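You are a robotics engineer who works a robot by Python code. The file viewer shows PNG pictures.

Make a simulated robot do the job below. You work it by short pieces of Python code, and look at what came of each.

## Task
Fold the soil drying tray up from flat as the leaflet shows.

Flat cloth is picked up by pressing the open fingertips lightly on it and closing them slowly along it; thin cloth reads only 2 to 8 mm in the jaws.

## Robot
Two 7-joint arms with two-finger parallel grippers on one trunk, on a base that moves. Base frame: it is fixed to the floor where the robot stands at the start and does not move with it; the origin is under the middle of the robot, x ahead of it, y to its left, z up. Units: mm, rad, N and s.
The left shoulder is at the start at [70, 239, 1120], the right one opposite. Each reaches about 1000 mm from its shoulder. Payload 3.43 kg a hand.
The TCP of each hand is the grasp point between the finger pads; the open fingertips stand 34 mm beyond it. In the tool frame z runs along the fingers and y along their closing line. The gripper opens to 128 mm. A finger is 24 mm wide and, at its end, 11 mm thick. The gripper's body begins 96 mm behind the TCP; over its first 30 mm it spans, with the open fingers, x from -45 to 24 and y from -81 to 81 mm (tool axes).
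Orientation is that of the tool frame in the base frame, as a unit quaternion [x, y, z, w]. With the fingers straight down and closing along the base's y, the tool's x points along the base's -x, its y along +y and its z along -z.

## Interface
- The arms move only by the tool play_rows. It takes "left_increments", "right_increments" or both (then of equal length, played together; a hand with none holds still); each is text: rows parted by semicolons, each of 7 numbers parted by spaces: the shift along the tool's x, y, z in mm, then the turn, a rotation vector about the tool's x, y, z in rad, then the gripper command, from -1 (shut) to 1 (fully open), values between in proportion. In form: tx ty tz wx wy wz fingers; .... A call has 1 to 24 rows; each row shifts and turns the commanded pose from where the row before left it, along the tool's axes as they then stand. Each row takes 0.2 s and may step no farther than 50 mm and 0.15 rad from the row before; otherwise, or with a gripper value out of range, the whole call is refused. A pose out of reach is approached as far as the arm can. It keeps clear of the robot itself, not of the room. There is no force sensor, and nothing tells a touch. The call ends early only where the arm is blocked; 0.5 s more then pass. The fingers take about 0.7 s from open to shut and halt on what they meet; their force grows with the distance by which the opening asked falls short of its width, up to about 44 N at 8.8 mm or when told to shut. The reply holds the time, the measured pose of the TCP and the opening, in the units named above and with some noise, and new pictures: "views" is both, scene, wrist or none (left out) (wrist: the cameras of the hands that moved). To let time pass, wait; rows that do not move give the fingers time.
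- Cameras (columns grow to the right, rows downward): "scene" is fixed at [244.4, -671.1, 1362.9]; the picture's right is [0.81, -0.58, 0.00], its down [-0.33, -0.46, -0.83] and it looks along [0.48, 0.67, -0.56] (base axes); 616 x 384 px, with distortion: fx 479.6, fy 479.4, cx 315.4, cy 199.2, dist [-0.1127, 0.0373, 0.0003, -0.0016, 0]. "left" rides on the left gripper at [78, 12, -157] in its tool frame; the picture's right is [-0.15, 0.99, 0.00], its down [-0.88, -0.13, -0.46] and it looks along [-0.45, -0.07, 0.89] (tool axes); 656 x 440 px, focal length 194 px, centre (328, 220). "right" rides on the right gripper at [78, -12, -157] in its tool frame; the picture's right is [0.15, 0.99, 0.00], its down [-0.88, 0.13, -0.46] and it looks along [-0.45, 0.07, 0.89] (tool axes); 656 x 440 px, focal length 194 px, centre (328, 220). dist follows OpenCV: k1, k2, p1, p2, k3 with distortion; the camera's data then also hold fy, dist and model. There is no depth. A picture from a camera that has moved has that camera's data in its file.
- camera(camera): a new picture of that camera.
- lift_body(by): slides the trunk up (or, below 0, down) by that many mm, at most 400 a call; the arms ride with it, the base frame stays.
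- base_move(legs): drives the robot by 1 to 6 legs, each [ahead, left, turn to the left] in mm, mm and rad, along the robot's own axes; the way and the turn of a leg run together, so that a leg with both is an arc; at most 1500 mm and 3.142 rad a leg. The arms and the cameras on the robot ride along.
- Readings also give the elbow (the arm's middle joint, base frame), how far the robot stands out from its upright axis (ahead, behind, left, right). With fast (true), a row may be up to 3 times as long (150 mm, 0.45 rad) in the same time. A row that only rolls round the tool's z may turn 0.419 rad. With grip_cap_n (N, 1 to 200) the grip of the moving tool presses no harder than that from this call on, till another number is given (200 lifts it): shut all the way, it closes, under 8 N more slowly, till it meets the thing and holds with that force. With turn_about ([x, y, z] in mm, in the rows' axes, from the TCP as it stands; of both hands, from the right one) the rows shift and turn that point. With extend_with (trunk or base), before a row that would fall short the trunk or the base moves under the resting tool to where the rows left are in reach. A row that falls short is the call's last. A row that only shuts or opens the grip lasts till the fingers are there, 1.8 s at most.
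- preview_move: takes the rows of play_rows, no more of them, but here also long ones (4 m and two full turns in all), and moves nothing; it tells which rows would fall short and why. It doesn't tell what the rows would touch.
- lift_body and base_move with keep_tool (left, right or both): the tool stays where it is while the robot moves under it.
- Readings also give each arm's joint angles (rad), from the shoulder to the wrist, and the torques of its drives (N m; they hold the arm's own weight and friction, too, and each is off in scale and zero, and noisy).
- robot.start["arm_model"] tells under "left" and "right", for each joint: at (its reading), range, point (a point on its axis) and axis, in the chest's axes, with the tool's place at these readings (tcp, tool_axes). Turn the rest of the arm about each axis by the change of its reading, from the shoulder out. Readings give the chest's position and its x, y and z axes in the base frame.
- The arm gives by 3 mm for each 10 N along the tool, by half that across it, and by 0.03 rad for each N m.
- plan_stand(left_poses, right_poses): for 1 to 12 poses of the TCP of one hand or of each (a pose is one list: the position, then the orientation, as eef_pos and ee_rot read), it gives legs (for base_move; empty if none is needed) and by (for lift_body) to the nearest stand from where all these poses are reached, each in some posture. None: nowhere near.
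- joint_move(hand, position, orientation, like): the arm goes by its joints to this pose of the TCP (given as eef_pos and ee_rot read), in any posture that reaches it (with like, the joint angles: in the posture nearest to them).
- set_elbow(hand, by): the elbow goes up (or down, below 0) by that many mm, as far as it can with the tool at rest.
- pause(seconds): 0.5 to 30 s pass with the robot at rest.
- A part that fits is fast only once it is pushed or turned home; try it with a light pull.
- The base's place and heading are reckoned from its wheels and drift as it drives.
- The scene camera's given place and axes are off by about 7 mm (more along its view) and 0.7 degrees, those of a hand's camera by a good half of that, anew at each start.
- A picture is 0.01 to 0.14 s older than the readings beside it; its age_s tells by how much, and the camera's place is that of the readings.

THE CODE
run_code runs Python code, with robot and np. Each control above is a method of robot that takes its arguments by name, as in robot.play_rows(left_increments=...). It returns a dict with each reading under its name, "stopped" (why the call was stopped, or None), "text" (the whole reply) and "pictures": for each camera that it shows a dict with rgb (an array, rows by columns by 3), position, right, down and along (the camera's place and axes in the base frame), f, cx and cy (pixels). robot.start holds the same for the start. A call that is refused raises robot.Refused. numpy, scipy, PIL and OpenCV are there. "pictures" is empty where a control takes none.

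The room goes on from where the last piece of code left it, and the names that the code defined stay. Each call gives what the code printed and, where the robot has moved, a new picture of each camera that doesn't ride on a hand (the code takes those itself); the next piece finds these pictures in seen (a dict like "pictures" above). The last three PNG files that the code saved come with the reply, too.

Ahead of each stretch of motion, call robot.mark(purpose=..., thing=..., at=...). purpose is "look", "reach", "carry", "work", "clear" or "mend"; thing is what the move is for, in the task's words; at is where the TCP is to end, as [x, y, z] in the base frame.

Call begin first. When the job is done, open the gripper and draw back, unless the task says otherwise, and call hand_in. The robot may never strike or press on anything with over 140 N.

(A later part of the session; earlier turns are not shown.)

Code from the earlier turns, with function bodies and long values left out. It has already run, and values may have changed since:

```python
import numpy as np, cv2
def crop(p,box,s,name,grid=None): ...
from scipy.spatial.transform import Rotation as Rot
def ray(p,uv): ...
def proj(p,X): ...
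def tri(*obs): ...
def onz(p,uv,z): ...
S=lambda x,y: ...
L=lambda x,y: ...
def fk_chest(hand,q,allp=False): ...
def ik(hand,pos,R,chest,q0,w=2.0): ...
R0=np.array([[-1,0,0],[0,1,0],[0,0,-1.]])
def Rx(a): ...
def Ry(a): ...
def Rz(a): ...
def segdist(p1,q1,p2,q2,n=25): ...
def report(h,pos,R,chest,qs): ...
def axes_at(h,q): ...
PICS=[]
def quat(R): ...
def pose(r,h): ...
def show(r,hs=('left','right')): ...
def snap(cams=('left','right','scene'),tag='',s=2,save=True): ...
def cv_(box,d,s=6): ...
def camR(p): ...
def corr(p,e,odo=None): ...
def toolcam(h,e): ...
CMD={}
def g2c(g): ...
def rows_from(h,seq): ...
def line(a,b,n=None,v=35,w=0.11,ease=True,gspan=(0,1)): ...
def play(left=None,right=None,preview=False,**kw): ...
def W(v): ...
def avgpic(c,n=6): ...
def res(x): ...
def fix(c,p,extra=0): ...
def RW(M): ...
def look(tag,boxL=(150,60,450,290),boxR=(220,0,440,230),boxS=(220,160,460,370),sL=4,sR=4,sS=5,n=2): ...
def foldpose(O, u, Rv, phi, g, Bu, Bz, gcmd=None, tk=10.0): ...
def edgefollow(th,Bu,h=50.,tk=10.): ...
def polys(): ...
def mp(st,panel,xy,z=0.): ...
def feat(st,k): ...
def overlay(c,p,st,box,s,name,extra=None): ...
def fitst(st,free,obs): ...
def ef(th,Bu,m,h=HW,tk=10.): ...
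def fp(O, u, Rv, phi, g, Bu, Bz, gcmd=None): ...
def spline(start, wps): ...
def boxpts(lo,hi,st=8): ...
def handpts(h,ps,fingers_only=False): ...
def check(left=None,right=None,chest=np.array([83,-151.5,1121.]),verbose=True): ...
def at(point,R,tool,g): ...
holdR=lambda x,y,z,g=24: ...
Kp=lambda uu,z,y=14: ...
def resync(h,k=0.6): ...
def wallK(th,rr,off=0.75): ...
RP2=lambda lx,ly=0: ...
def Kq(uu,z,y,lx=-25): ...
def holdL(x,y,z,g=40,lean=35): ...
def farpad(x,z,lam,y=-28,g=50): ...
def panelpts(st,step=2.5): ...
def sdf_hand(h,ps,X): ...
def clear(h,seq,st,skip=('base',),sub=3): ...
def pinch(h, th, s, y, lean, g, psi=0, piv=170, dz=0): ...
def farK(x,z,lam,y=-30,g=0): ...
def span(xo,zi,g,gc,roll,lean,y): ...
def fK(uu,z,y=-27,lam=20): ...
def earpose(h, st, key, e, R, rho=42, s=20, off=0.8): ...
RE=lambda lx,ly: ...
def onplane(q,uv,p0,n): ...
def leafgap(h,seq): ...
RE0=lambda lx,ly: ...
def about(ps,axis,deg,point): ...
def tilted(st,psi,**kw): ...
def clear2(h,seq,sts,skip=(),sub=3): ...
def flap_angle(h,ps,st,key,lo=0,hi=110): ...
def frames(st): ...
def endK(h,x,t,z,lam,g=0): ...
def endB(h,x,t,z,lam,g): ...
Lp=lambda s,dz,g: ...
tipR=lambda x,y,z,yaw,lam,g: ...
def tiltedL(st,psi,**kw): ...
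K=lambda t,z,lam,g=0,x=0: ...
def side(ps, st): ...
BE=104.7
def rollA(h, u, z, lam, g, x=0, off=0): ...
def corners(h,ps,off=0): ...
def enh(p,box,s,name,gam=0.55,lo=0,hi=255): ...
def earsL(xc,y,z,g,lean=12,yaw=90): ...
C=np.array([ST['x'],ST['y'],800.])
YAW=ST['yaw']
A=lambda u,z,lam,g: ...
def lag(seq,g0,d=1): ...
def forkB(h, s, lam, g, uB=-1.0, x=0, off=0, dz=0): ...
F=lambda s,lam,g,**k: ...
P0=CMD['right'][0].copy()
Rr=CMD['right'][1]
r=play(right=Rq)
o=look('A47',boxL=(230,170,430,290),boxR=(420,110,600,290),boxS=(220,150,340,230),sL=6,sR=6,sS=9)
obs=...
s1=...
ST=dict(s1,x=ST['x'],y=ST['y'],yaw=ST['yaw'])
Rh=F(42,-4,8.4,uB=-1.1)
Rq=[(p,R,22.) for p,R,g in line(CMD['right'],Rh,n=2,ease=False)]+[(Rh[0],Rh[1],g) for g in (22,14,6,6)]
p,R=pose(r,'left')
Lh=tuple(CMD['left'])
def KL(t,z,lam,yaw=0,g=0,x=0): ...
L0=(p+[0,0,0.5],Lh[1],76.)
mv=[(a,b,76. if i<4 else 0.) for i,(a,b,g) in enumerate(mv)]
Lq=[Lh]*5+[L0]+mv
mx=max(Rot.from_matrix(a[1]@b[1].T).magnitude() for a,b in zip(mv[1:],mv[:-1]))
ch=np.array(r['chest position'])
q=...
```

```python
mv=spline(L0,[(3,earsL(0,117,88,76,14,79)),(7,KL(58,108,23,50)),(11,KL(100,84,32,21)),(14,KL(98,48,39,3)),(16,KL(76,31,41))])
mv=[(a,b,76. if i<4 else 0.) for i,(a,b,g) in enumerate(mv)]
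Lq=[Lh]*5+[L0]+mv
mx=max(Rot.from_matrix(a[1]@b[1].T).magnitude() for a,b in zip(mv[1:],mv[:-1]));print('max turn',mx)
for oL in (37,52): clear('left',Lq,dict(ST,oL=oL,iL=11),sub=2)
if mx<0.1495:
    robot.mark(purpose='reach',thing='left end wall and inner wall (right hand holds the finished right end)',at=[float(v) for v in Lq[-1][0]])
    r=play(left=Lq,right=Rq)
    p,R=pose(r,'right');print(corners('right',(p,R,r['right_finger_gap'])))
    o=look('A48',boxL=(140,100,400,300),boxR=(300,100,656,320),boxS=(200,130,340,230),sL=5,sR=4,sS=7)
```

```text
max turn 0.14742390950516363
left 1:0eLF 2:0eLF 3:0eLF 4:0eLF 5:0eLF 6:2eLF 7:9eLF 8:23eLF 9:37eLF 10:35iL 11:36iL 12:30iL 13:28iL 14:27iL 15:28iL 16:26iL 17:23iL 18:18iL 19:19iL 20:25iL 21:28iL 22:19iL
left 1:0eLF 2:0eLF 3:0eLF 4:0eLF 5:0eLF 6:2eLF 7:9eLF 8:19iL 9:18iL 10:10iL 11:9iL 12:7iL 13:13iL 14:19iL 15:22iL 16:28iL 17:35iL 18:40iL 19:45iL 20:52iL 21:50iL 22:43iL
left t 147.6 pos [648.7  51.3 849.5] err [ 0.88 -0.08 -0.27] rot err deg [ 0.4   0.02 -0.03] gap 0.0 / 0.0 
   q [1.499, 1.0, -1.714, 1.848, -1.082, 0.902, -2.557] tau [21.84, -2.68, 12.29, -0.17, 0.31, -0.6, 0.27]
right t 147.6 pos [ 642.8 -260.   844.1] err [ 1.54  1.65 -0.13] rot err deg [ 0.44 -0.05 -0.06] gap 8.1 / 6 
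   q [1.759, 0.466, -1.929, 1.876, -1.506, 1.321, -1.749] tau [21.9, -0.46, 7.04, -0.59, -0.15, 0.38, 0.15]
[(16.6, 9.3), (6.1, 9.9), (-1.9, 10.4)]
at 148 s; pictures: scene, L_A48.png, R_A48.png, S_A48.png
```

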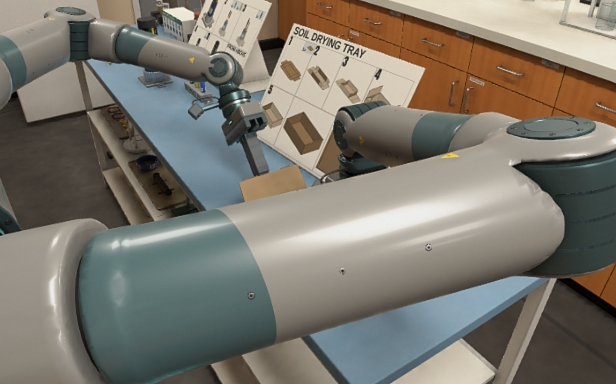

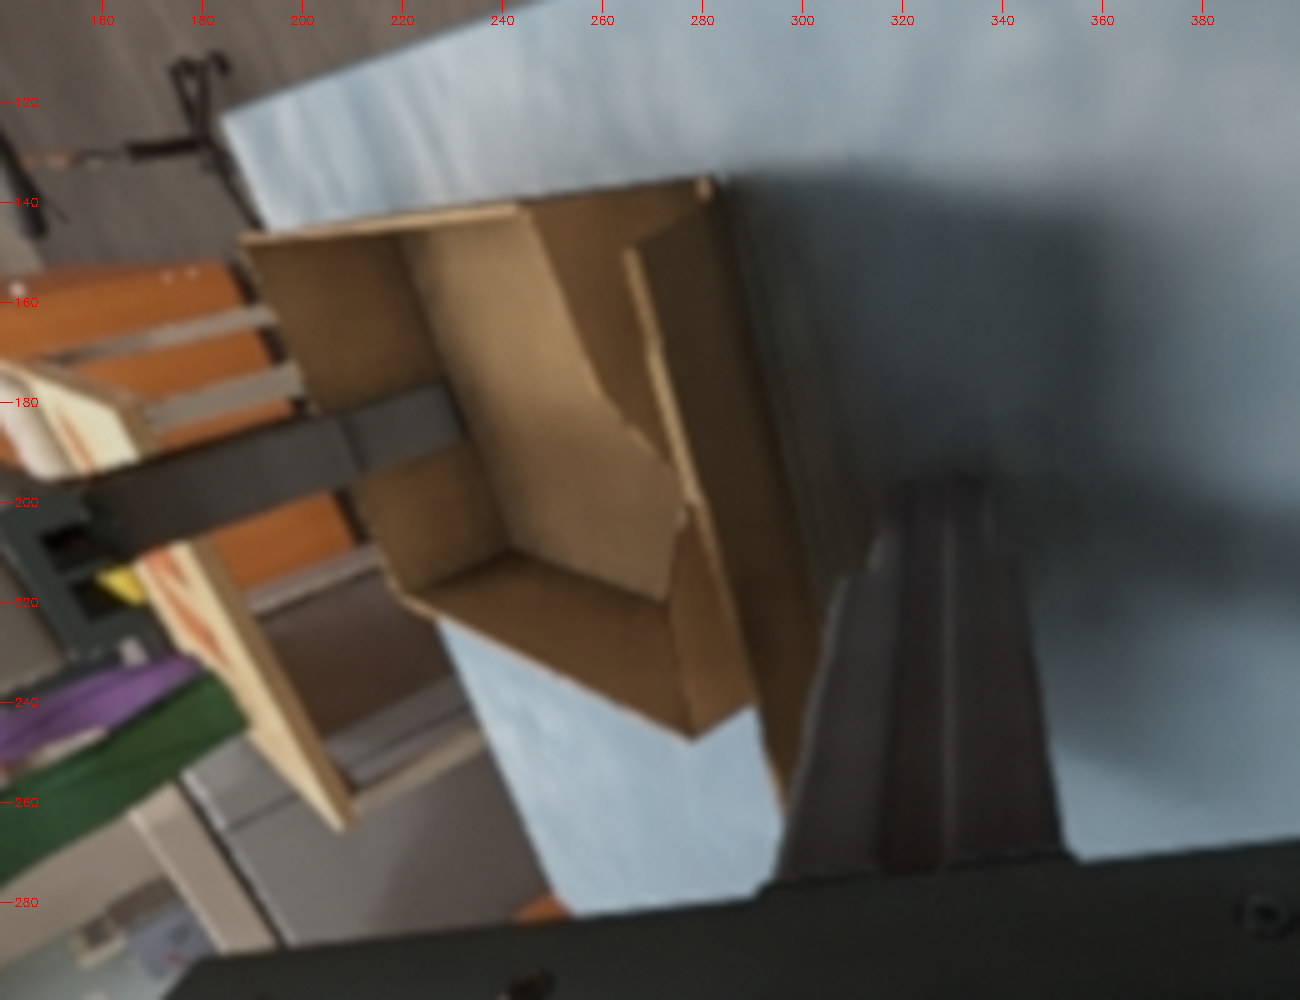

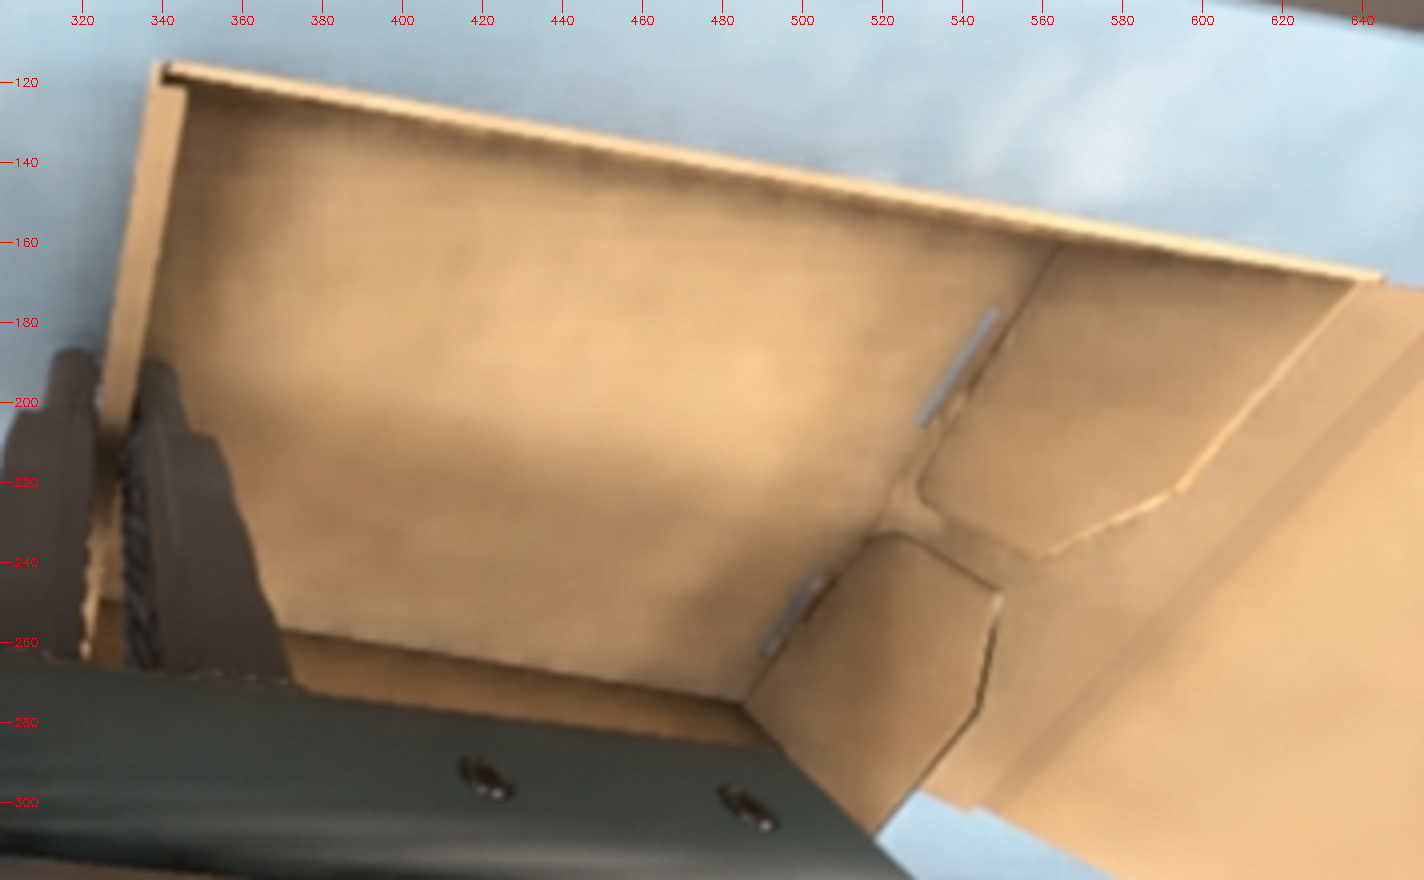

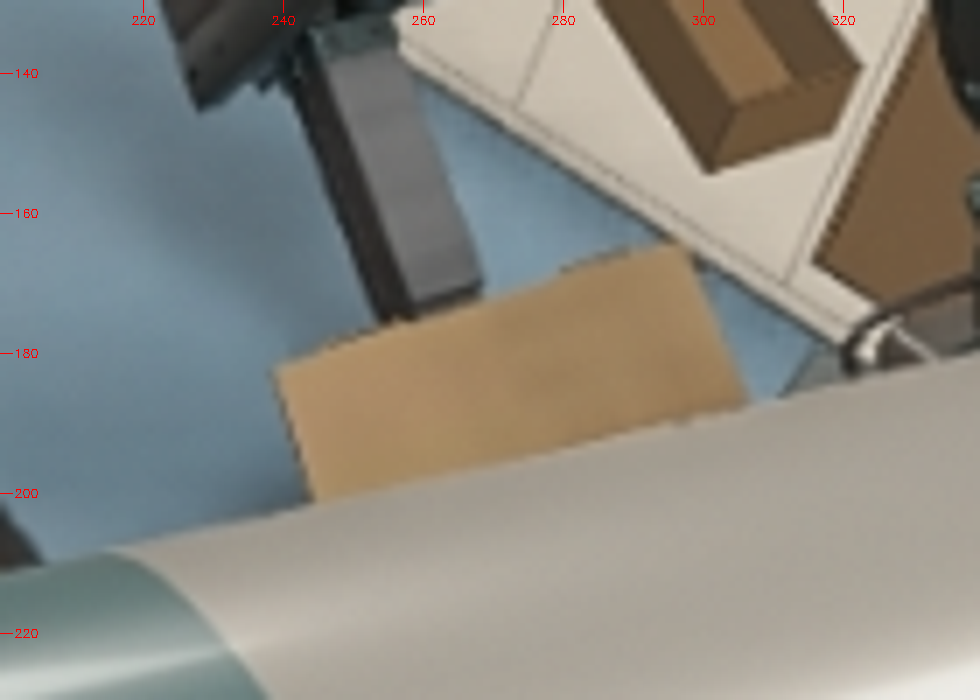

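```python
obs=[('left',o['left'],cv_((140,100),{'wRN':(245,240),'wLN':(524,211),'oLN':(703,185),'iLN':(630,252),'wLF':(693,741)},5)),
     ('right',o['right'],cv_((300,100),{'wLN':(1376,276),'sLN':(958,367),'sLF':(794,612),'bLF':(744,706),'eLN':(1042,557),'eLF':(1000,595),'wRN':(170,67)},4)),
     ('scene',o['scene'],cv_((200,130),{'iLN':(276,370),'iLF':(684,242)},7))]
s1=fitst(ST,['x','y','yaw','wN','wF','eLN','eLF','oL','iL'],obs)
s2=fitst(s1,['x','y','oL','iL'],obs[:1])
for s in (s1,s2):print([(k,(Rz(-YAW)@(feat(s,k)-C)).round(1).tolist()) for k in ('iLN','oLN','bLN','bLF')])
overlay('left',o['left'],s1,(180,125,330,270),7,'ovL.png')
```

```text
{'x': 643.3, 'y': -157.5, 'yaw': -1.5, 'wN': 90.9, 'eRN': 90.0, 'eLN': 83.9, 'wF': 90.8, 'eRF': 90.0, 'eLF': 85.6, 'oL': 40.7, 'iL': 9.4, 'oR': 89.0, 'iR': 180.0, 'bR': 90.0} rms px 0.75 max 1.5
{'x': 644.0, 'y': -161.0, 'yaw': -1.5, 'wN': 90.9, 'eRN': 90.0, 'eLN': 83.9, 'wF': 90.8, 'eRF': 90.0, 'eLF': 85.6, 'oL': 38.6, 'iL': 11.9, 'oR': 89.0, 'iR': 180.0, 'bR': 90.0} rms px 0.28 max 0.6
[('iLN', [-64.4, 181.7, 76.1]), ('oLN', [-70.4, 146.2, 34.4]), ('bLN', [-71.2, 105.4, 1.5]), ('bLF', [72.0, 104.6, 1.5])]
[('iLN', [-63.5, 179.1, 74.9]), ('oLN', [-69.5, 143.9, 32.9]), ('bLN', [-70.4, 101.9, 1.5]), ('bLF', [72.8, 101.1, 1.5])]
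at 148 s; pictures: ovL.png
```

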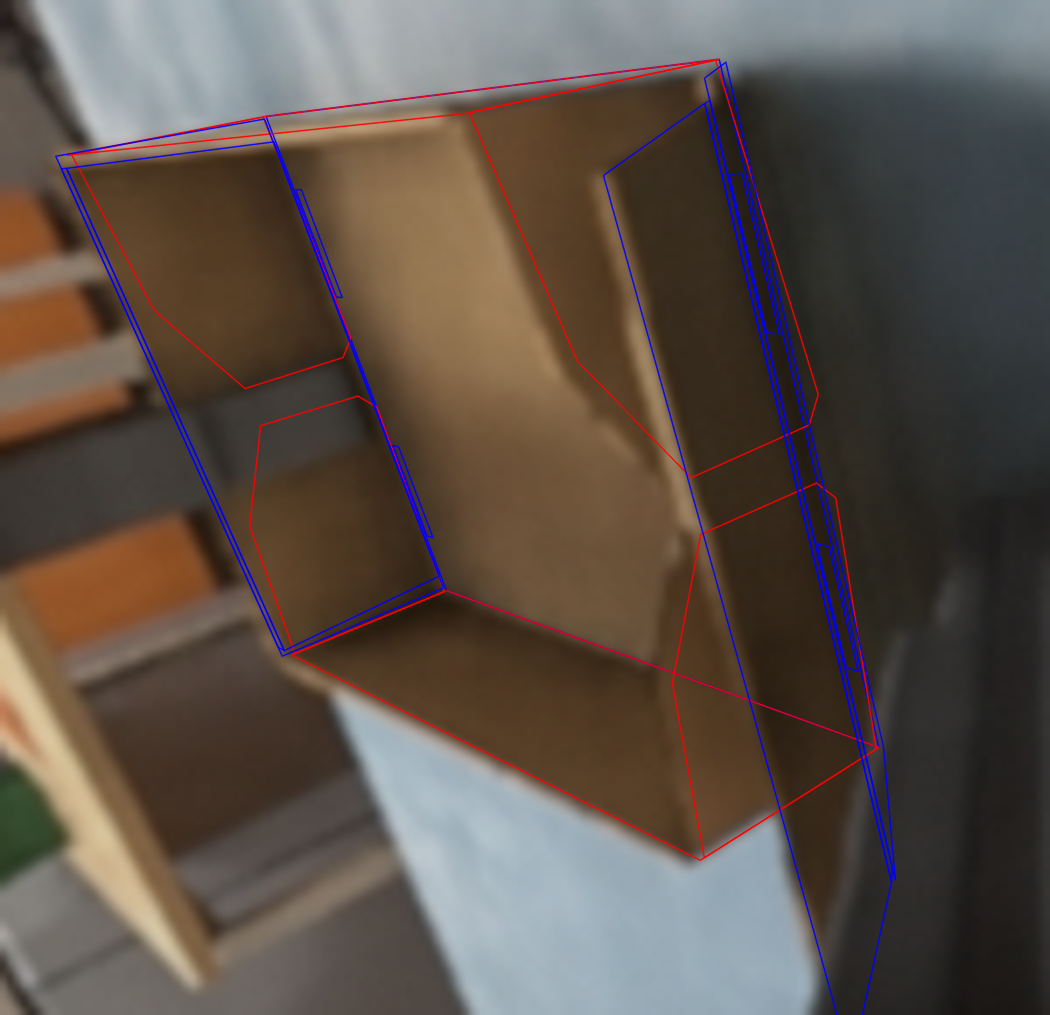

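```python
ST.update(x=643.5,y=-158,yaw=-1.4,wN=90,wF=90)
C=np.array([ST['x'],ST['y'],800.]);YAW=ST['yaw'];eX=RW(np.eye(3))[:,0];eY=RW(np.eye(3))[:,1]
resync('left',0.6)
Lq=spline(CMD['left'],[(3,KL(43,29,42)),(5,KL(26,33,42)),(7,KL(12,39,41)),(9,KL(2.5,42,40))])
robot.mark(purpose='work',thing='left end wall of the soil drying tray',at=[float(v) for v in Lq[-1][0]])
r=play(left=Lq)
p,R=pose(r,'left');print(corners('left',(p,R,0.)))
o=look('A49',boxL=(170,100,400,300),boxR=(420,130,656,340),boxS=(220,130,360,230),sL=5,sR=5,sS=7)
```

```text
left t 150.0 pos [646.9 -21.1 860.3] err [ 0.05 -0.16 -1.  ] rot err deg [-0.24  0.07 -0.09] gap 0.0 / 0.0 
   q [1.525, 0.878, -1.721, 1.897, -1.178, 0.845, -2.358] tau [23.6, -3.19, 13.1, 0.77, 0.55, -0.94, 0.15]
[(-2.3, 41.1), (-10.3, 34.3), (-10.3, 34.3)]
at 150 s; pictures: scene, L_A49.png, R_A49.png, S_A49.png
```

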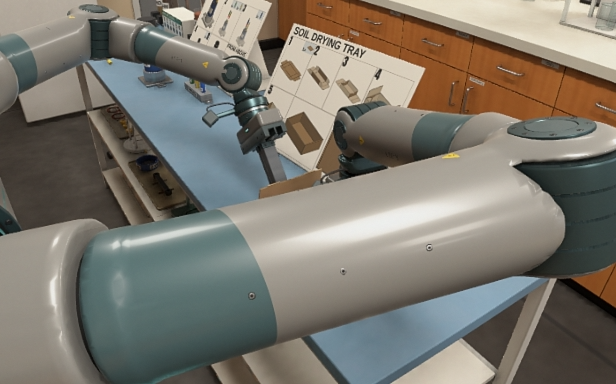

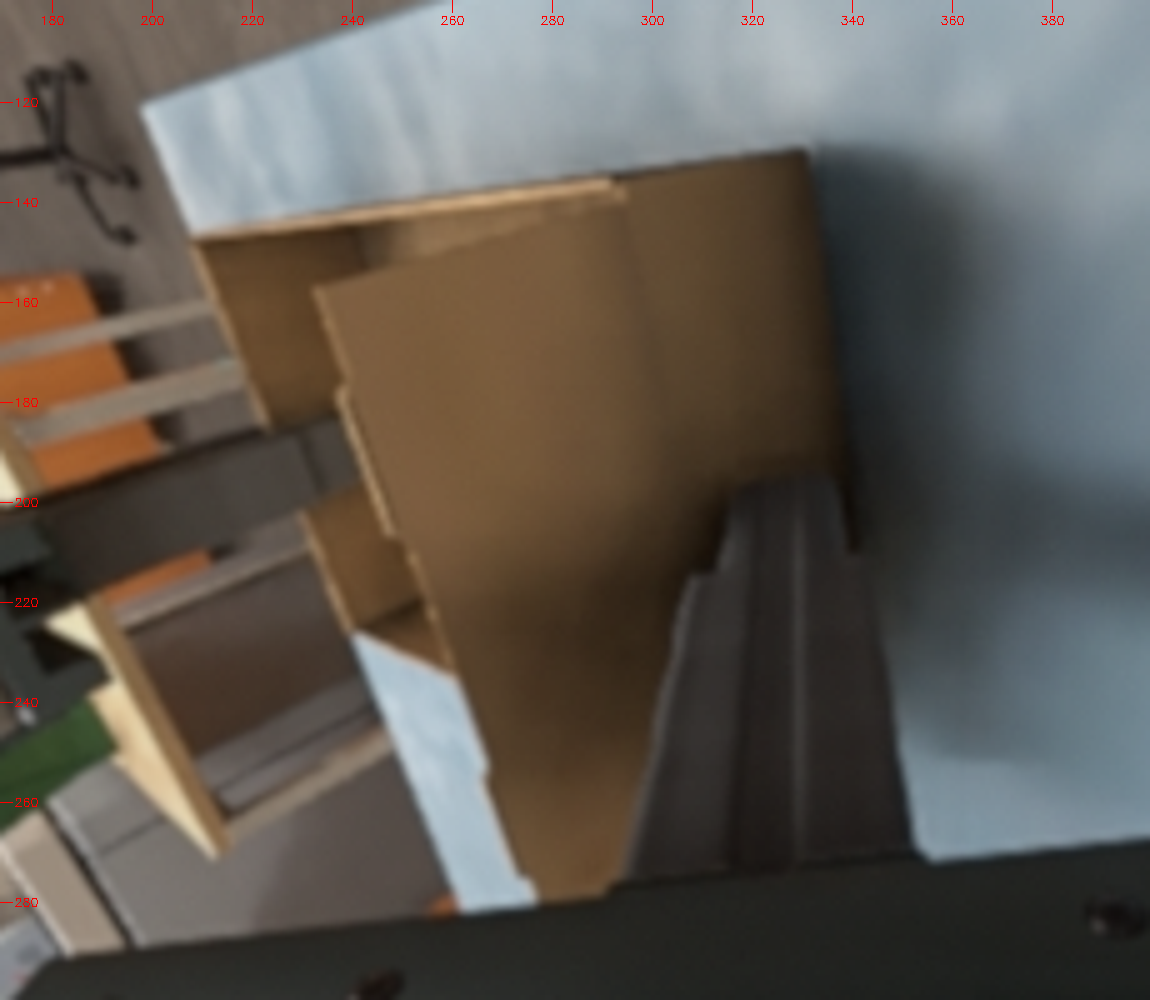

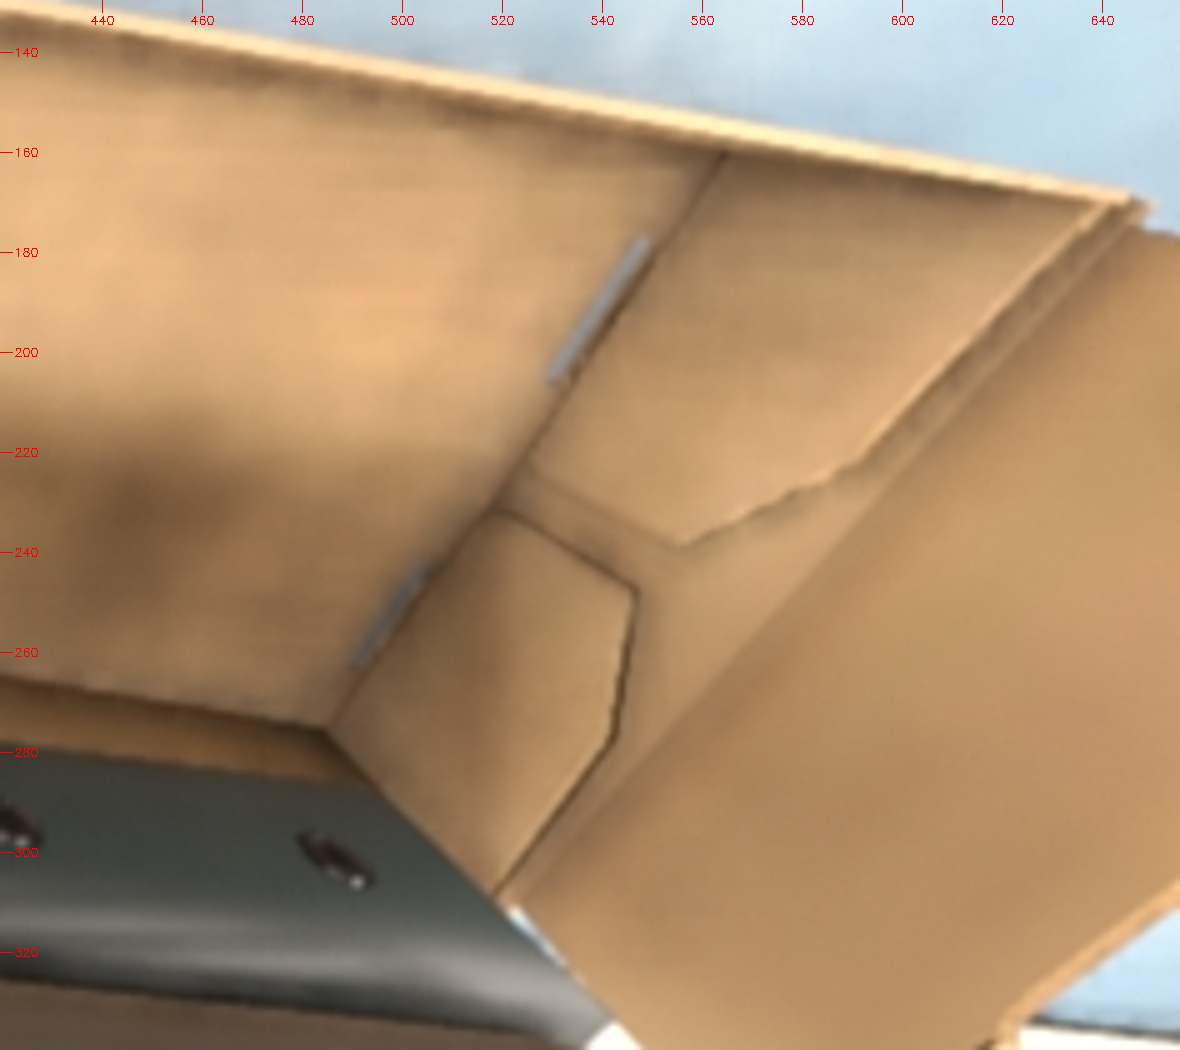

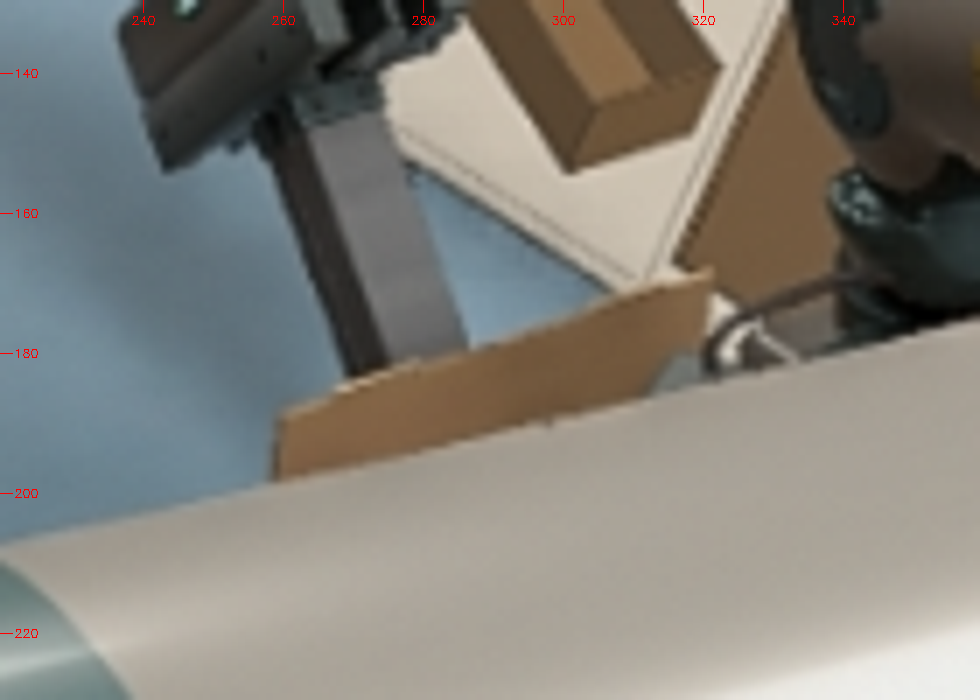

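```python
obs=[('left',o['left'],cv_((170,100),{'bLN':(803,152),'oLN':(622,190),'iLN':(319,289),'wLN':(610,185),'wRN':(197,238)},5))]
s2=fitst(dict(ST,oL=88,iL=8),['x','y','oL','iL'],obs)
OFL=0.7
resync('left',0.7)
AL=lambda u,z,lam,g:rollA('left',u,z,lam,g,0,OFL)
Lq=spline(CMD['left'],[(3,AL(-10,64,40,0)),(5,AL(-5,77,41,20)),(7,AL(7,79,42,40)),(9,AL(18,72,42,40)),(11,AL(25.5,59.5,39,40)),(13,AL(29,47,27,36))])
for ps in Lq: print(ps[2],corners('left',ps,OFL))
gs=[0,0,0,0,0,10,20,30,40,40,40,40,36]
Lq2=[(p,R,g) for (p,R,_),g in zip(Lq,gs)]
print(max(Rot.from_matrix(a[1]@b[1].T).magnitude() for a,b in zip(Lq[1:],Lq[:-1])))
robot.mark(purpose='work',thing='left inner wall of the soil drying tray',at=[float(v) for v in Lq2[-1][0]])
r=play(left=Lq2)
p,R=pose(r,'left');print(corners('left',(p,R,r['left_finger_gap']),OFL))
o=look('A50',boxL=(200,100,400,300),boxR=(420,130,656,340),boxS=(220,130,360,230),sL=5,sR=5,sS=7)
```

```text
{'x': 644.4, 'y': -159.9, 'yaw': -1.4, 'wN': 90.0, 'eRN': 90.0, 'eLN': 87.4, 'wF': 90.0, 'eRF': 90.0, 'eLF': 86.0, 'oL': 88.5, 'iL': 11.9, 'oR': 89.0, 'iR': 180.0, 'bR': 90.0} rms px 0.88 max 1.8
0.0 [(-1.7, 50.2), (-9.7, 43.4), (-9.7, 43.4)]
0.0 [(-1.8, 62.2), (-9.8, 55.5), (-9.8, 55.5)]
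0.0 [(-2.0, 70.7), (-10.0, 64.0), (-10.0, 64.0)]
10.0 [(0.4, 78.3), (-7.6, 71.5), (-15.2, 65.0)]
20.0 [(2.9, 83.9), (-5.0, 77.0), (-20.1, 63.9)]
30.0 [(8.1, 85.8), (0.3, 78.8), (-22.1, 58.9)]
40.0 [(14.8, 86.0), (7.0, 79.0), (-22.7, 52.2)]
40.0 [(19.9, 82.8), (12.1, 75.8), (-17.6, 49.0)]
40.0 [(25.8, 79.0), (18.0, 72.0), (-11.7, 45.2)]
40.0 [(29.9, 72.7), (22.0, 65.8), (-8.1, 39.5)]
40.0 [(33.7, 66.1), (25.5, 59.5), (-5.6, 34.3)]
38.0 [(37.0, 58.1), (28.2, 52.4), (-3.7, 31.8)]
36.0 [(38.4, 51.8), (29.0, 47.0), (-3.1, 30.7)]
0.10733774899765128
left t 153.1 pos [645.9 -50.5 868.7] err [-0.24 -0.34 -0.42] rot err deg [-0.18  0.04  0.09] gap 36.4 / 36 
   q [1.684, 0.726, -1.831, 1.923, -1.328, 0.939, -2.075] tau [24.14, -4.44, 11.04, -1.54, 0.06, -0.13, 0.21]
[(38.9, 51.6), (29.6, 46.8), (-2.8, 30.1)]
at 153 s; pictures: scene, L_A50.png, R_A50.png, S_A50.png
```

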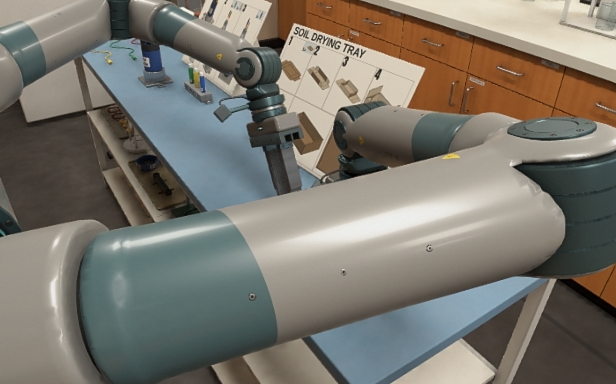

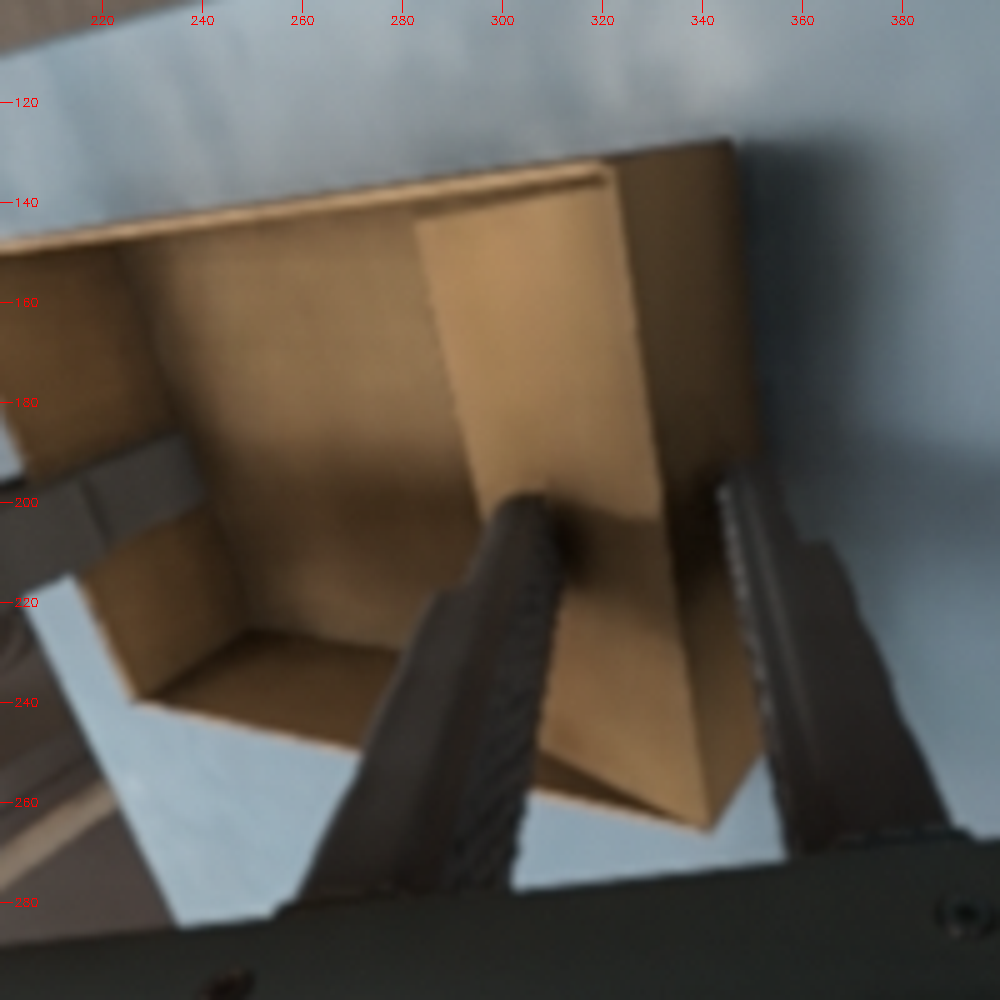

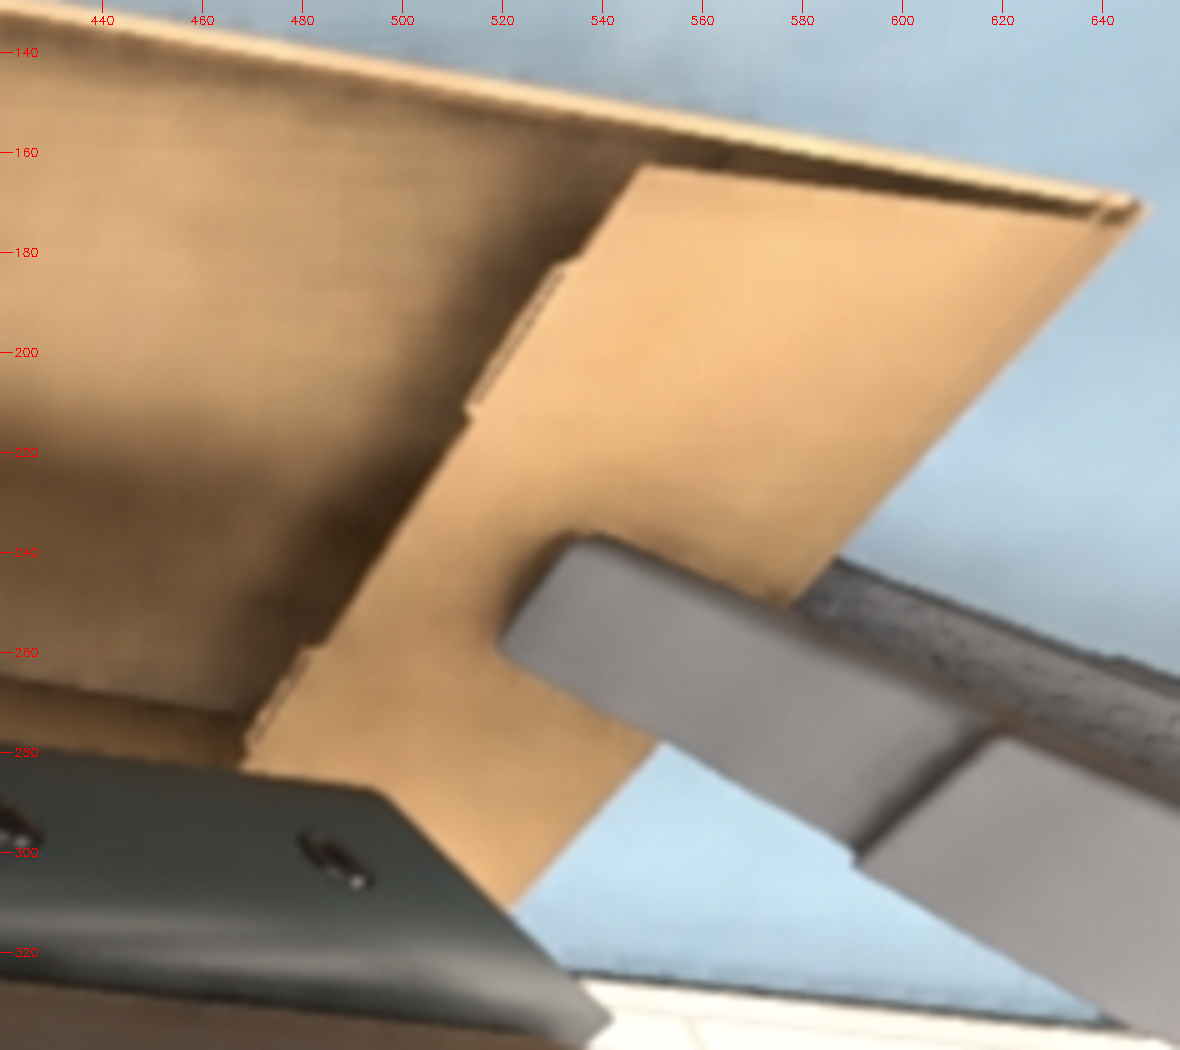

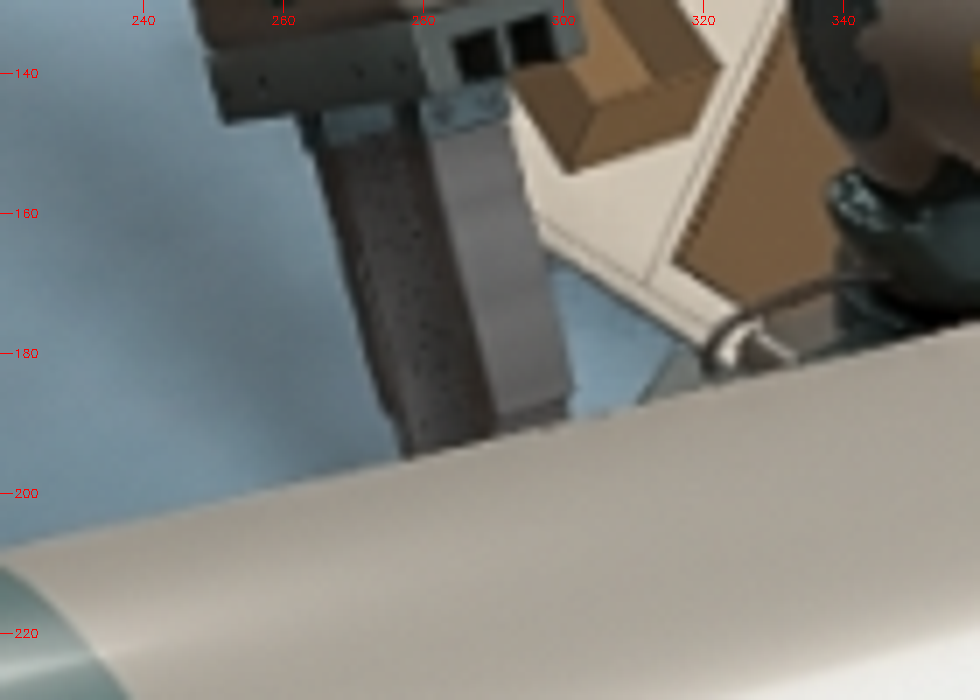

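```python
resync('left',0.6);resync('right',0.8)
FL=lambda s,lam,g,**k:forkB('left',s,lam,g,off=OFL,**k)
Lq=spline(CMD['left'],[(2,AL(29,37,17,32)),(4,AL(27.2,28,8,28.5)),(7,AL(23,17.5,-2,27)),(10,FL(38,-9,27,uB=-1.4))])
gs=[36,36,32,32,27,27,27,27,27,27]
for ps in Lq: print(round(ps[2],1),corners('left',ps,OFL))
Lq=[(p,R,g) for (p,R,_),g in zip(Lq,gs)]
Rh=tuple(CMD['right']);top=lambda z:rollA('right',-2.4,z,0,60)
Rq=[(Rh[0],Rh[1],6.),(Rh[0],Rh[1],6.),(Rh[0],Rh[1],60.)]+spline((Rh[0],Rh[1],60.),[(3,rollA('right',24,56,0,60)),(5,rollA('right',1,61,0,60)),(6,top(57)),(8,top(50))])
for ps in Rq: print(corners('right',ps))
check(Lq,Rq);play(left=Lq,right=Rq,preview=True)
```

```text
34.0 [(38.9, 46.3), (29.2, 42.3), (-2.2, 29.2)]
32.0 [(39.0, 40.1), (29.0, 37.0), (-1.6, 27.6)]
30.2 [(38.7, 34.6), (28.4, 32.3), (-1.1, 25.9)]
28.5 [(37.6, 29.5), (27.2, 28.0), (-1.0, 24.0)]
28.0 [(36.4, 24.9), (25.9, 24.2), (-2.0, 22.1)]
27.5 [(35.0, 20.7), (24.5, 20.6), (-3.0, 20.1)]
27.0 [(33.5, 17.1), (23.0, 17.5), (-4.0, 18.4)]
27.0 [(32.0, 13.8), (21.5, 14.7), (-5.4, 17.0)]
27.0 [(30.6, 10.8), (20.2, 12.2), (-6.6, 15.7)]
27.0 [(29.7, 9.1), (19.3, 10.7), (-7.3, 15.0)]
[(13.3, 9.3), (2.9, 10.0), (-3.1, 10.4)]
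[(13.3, 9.3), (2.9, 10.0), (-3.1, 10.4)]
[(40.3, 7.5), (29.8, 8.2), (-30.1, 12.2)]
[(39.4, 22.7), (28.9, 23.2), (-31.0, 25.9)]
[(37.8, 43.4), (27.3, 43.5), (-32.7, 44.4)]
[(34.5, 56.0), (24.0, 56.0), (-36.0, 56.0)]
[(23.1, 59.5), (12.6, 59.5), (-47.4, 59.5)]
[(11.5, 61.0), (1.0, 61.0), (-59.0, 61.0)]
[(8.1, 57.0), (-2.4, 57.0), (-62.4, 57.0)]
[(8.1, 52.8), (-2.4, 52.8), (-62.4, 52.8)]
[(8.1, 50.0), (-2.4, 50.0), (-62.4, 50.0)]
1 gap hands 77 | L [646. -53. 867.] zmin 24.6 step 3 0.078 | R [ 642. -261.  844.] zmin 9.2 step 0 0.0
2 gap hands 62 | L [646. -56. 865.] zmin 23.8 step 4 0.098 | R [ 642. -261.  844.] zmin 9.2 step 0 0.0
3 gap hands 51 | L [646. -59. 862.] zmin 23.4 step 4 0.082 | R [ 642. -261.  844.] zmin 7.4 step 0 0.0
4 gap hands 46 | L [646. -61. 860.] zmin 22.3 step 3 0.075 | R [ 642. -262.  859.] zmin 22.7 step 14 0.022
5 gap hands 46 | L [646. -62. 857.] zmin 21.3 step 3 0.065 | R [ 641. -265.  878.] zmin 43.4 step 20 0.03
6 gap hands 44 | L [646. -63. 854.] zmin 19.9 step 3 0.058 | R [ 641. -269.  890.] zmin 56.0 step 13 0.015
7 gap hands 47 | L [646. -63. 852.] zmin 17.1 step 2 0.052 | R [ 640. -280.  894.] zmin 59.5 step 12 0.0
8 gap hands 50 | L [646. -64. 850.] zmin 13.7 step 2 0.05 | R [ 640. -292.  895.] zmin 61.0 step 12 0.0
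9 gap hands 47 | L [646. -64. 848.] zmin 10.7 step 2 0.045 | R [ 640. -295.  891.] zmin 57.0 step 5 0.0
10 gap hands 43 | L [646. -64. 846.] zmin 9.0 step 1 0.026 | R [ 640. -295.  887.] zmin 52.8 step 4 0.0
11 gap hands 42 | L [646. -64. 846.] zmin 9.0 step 0 0.0 | R [ 640. -295.  884.] zmin 50.0 step 3 0.0
every row is in reach
at 153 s; pictures: scene
```

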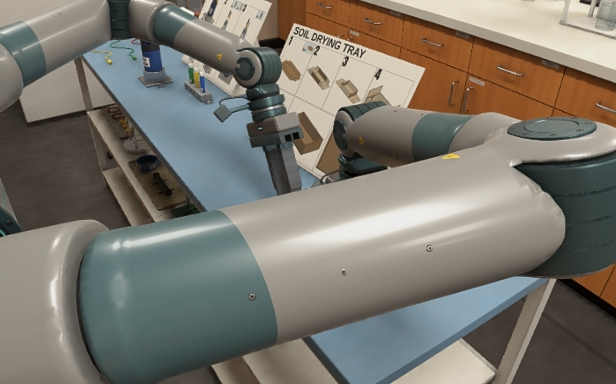

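```python
gs=[36,36,32,32,32,27,27,27,27,27]
Lq=[(p,R,g) for (p,R,_),g in zip(Lq,gs)]
robot.mark(purpose='work',thing='left inner wall down; top of the right inner wall pressed home',at=[float(v) for v in Lq[-1][0]])
r=play(left=Lq,right=Rq,grip_cap_n=20)
for h,of in (('left',OFL),('right',0)):
    p,R=pose(r,h);print(corners(h,(p,R,r[h+'_finger_gap']),of))
o=look('A51',boxL=(260,105,380,285),boxR=(300,100,640,320),boxS=(220,130,420,280),sL=7,sR=4,sS=5)
```

```text
left t 156.0 pos [645.  -63.5 846.4] err [-0.8   0.44 -0.04] rot err deg [-0.28 -0.    0.02] gap 26.1 / 27 
   q [1.829, 0.33, -2.026, 1.813, -1.44, 1.311, -1.761] tau [25.16, -3.92, 11.29, -1.78, 0.22, -0.43, 0.2]
right t 156.0 pos [ 640.1 -296.6  887. ] err [-0.05 -1.54  3.  ] rot err deg [ 0.11 -0.12  0.14] gap 59.8 / 60.0 
   q [1.819, 0.593, -1.888, 1.934, -1.442, 1.33, -1.829] tau [18.05, -1.82, 5.71, -1.36, -0.19, -0.13, 0.12]
[(29.0, 9.2), (18.6, 10.8), (-7.2, 14.8)]
[(6.5, 53.1), (-4.0, 53.1), (-63.8, 52.9)]
at 156 s; pictures: scene, L_A51.png, R_A51.png, S_A51.png
```

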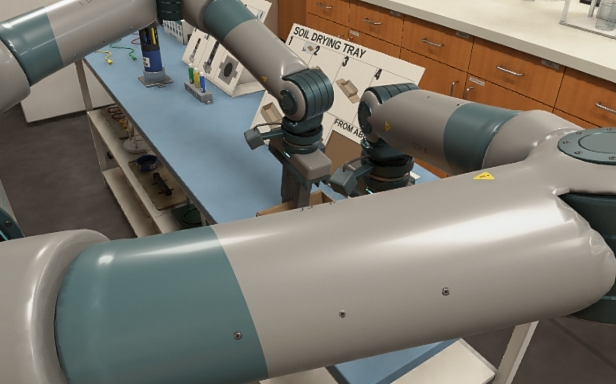

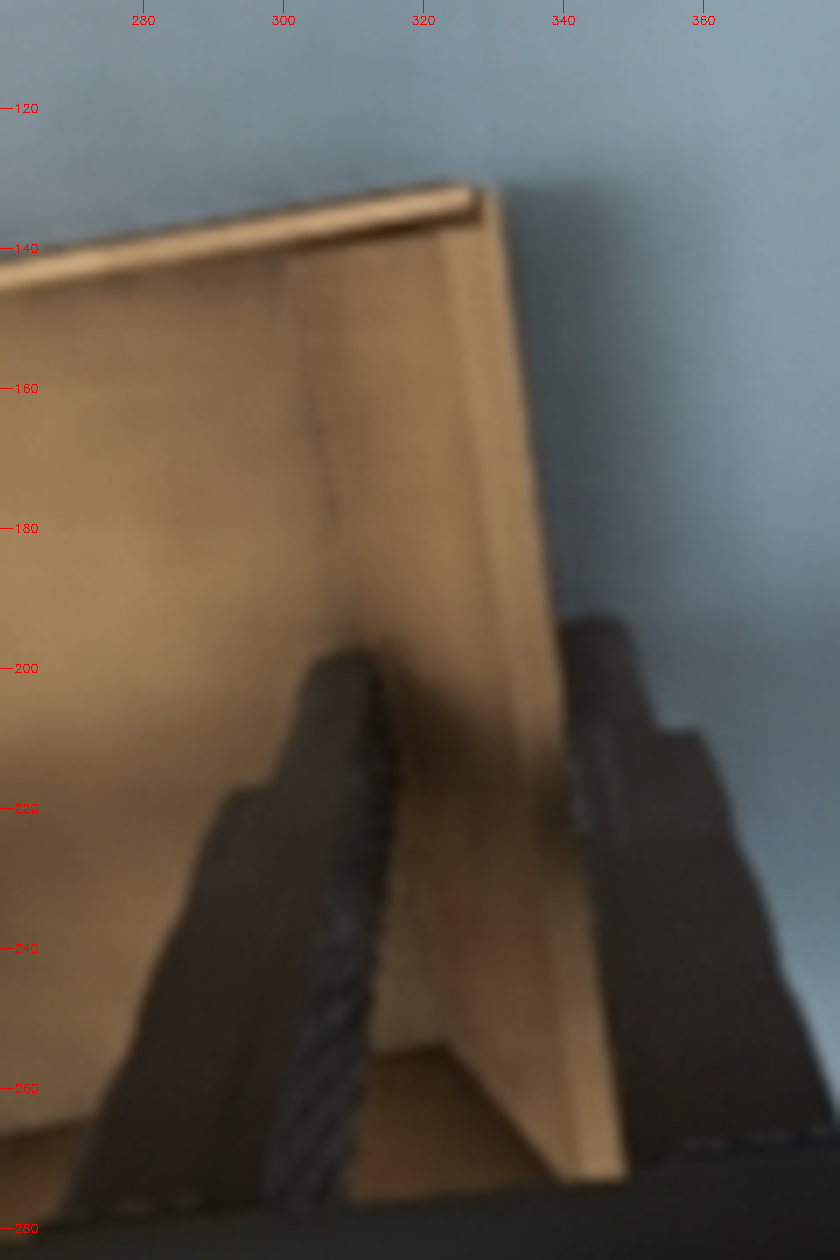

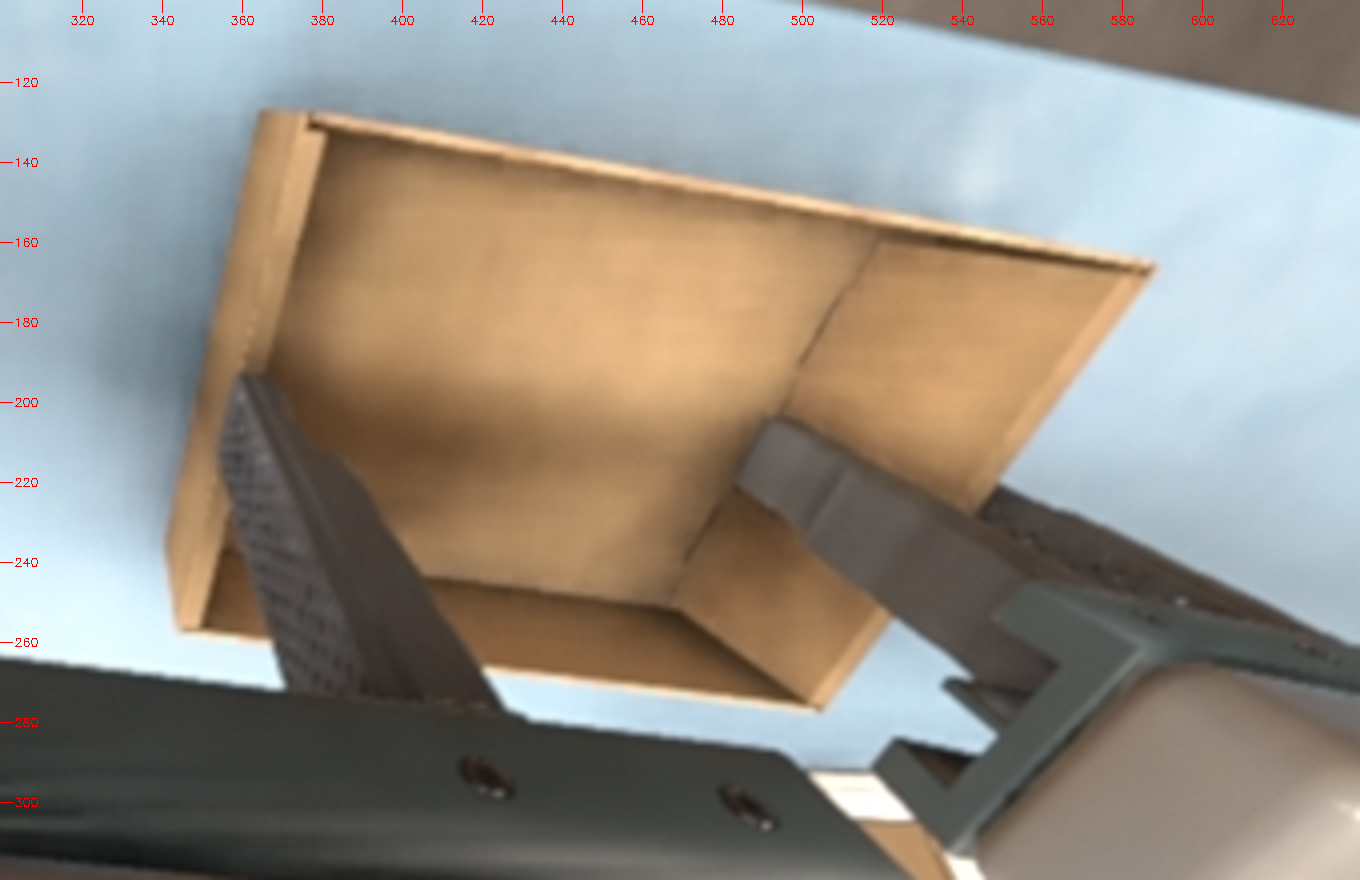

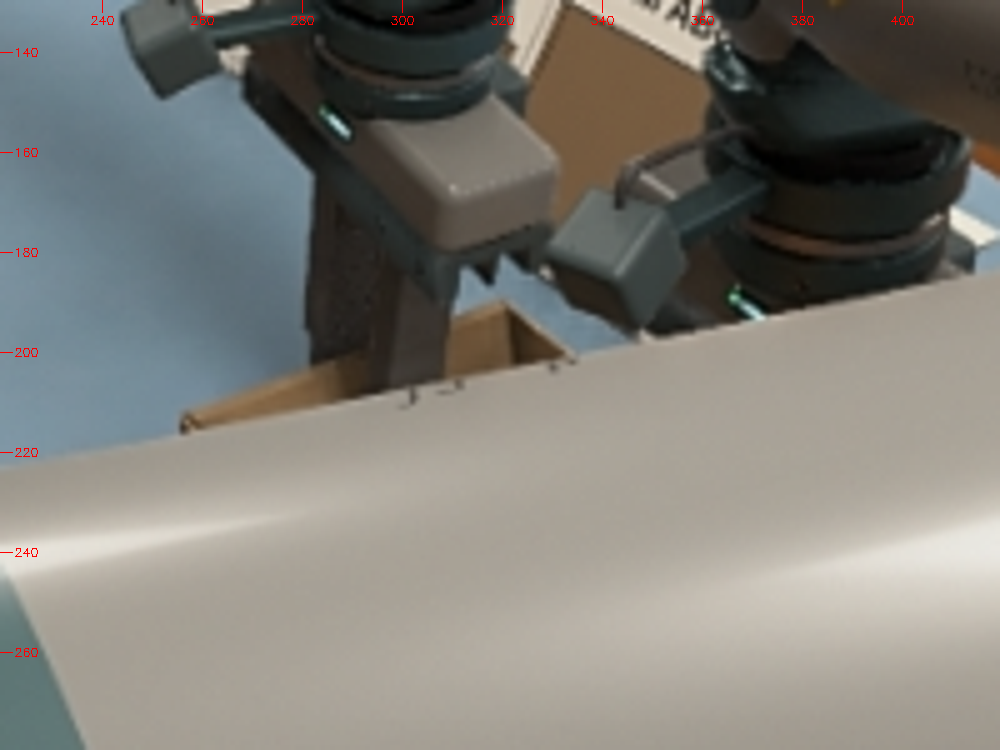

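```python
resync('left',0.6)
P0=CMD['left'][0].copy();Rl=CMD['left'][1];ay=Rl[:,1]
Lq=[(P0+s*ay,Rl,g) for s,g in ((2.2,27),(4.4,22.5),(6.2,18),(6.8,14),(6.8,10.5),(6.8,10.5))]
robot.mark(purpose='work',thing='left inner wall: press it out against the ears and down',at=[float(v) for v in Lq[-1][0]])
r=play(left=Lq,grip_cap_n=20)
p,R=pose(r,'left');print(corners('left',(p,R,r['left_finger_gap']),OFL))
o={c:avgpic(c,3) for c in ('left','right')};PICS.append(('A52',o))
crop(o['left'],(290,115,370,285),7,'z1.png',10);crop(o['right'],(460,140,600,290),8,'z2.png',10)
```

```text
left t 158.0 pos [646.8 -56.5 850.7] err [1.32 0.46 3.24] rot err deg [-1.54 -0.11  0.12] gap 9.1 / 10.5 
   q [1.833, 0.363, -2.018, 1.829, -1.442, 1.299, -1.775] tau [23.26, -5.77, 10.0, -1.02, -0.05, 0.26, 0.21]
[(14.4, 15.1), (4.0, 16.4), (-5.0, 17.6)]
at 158 s; pictures: scene, z1.png, z2.png
```

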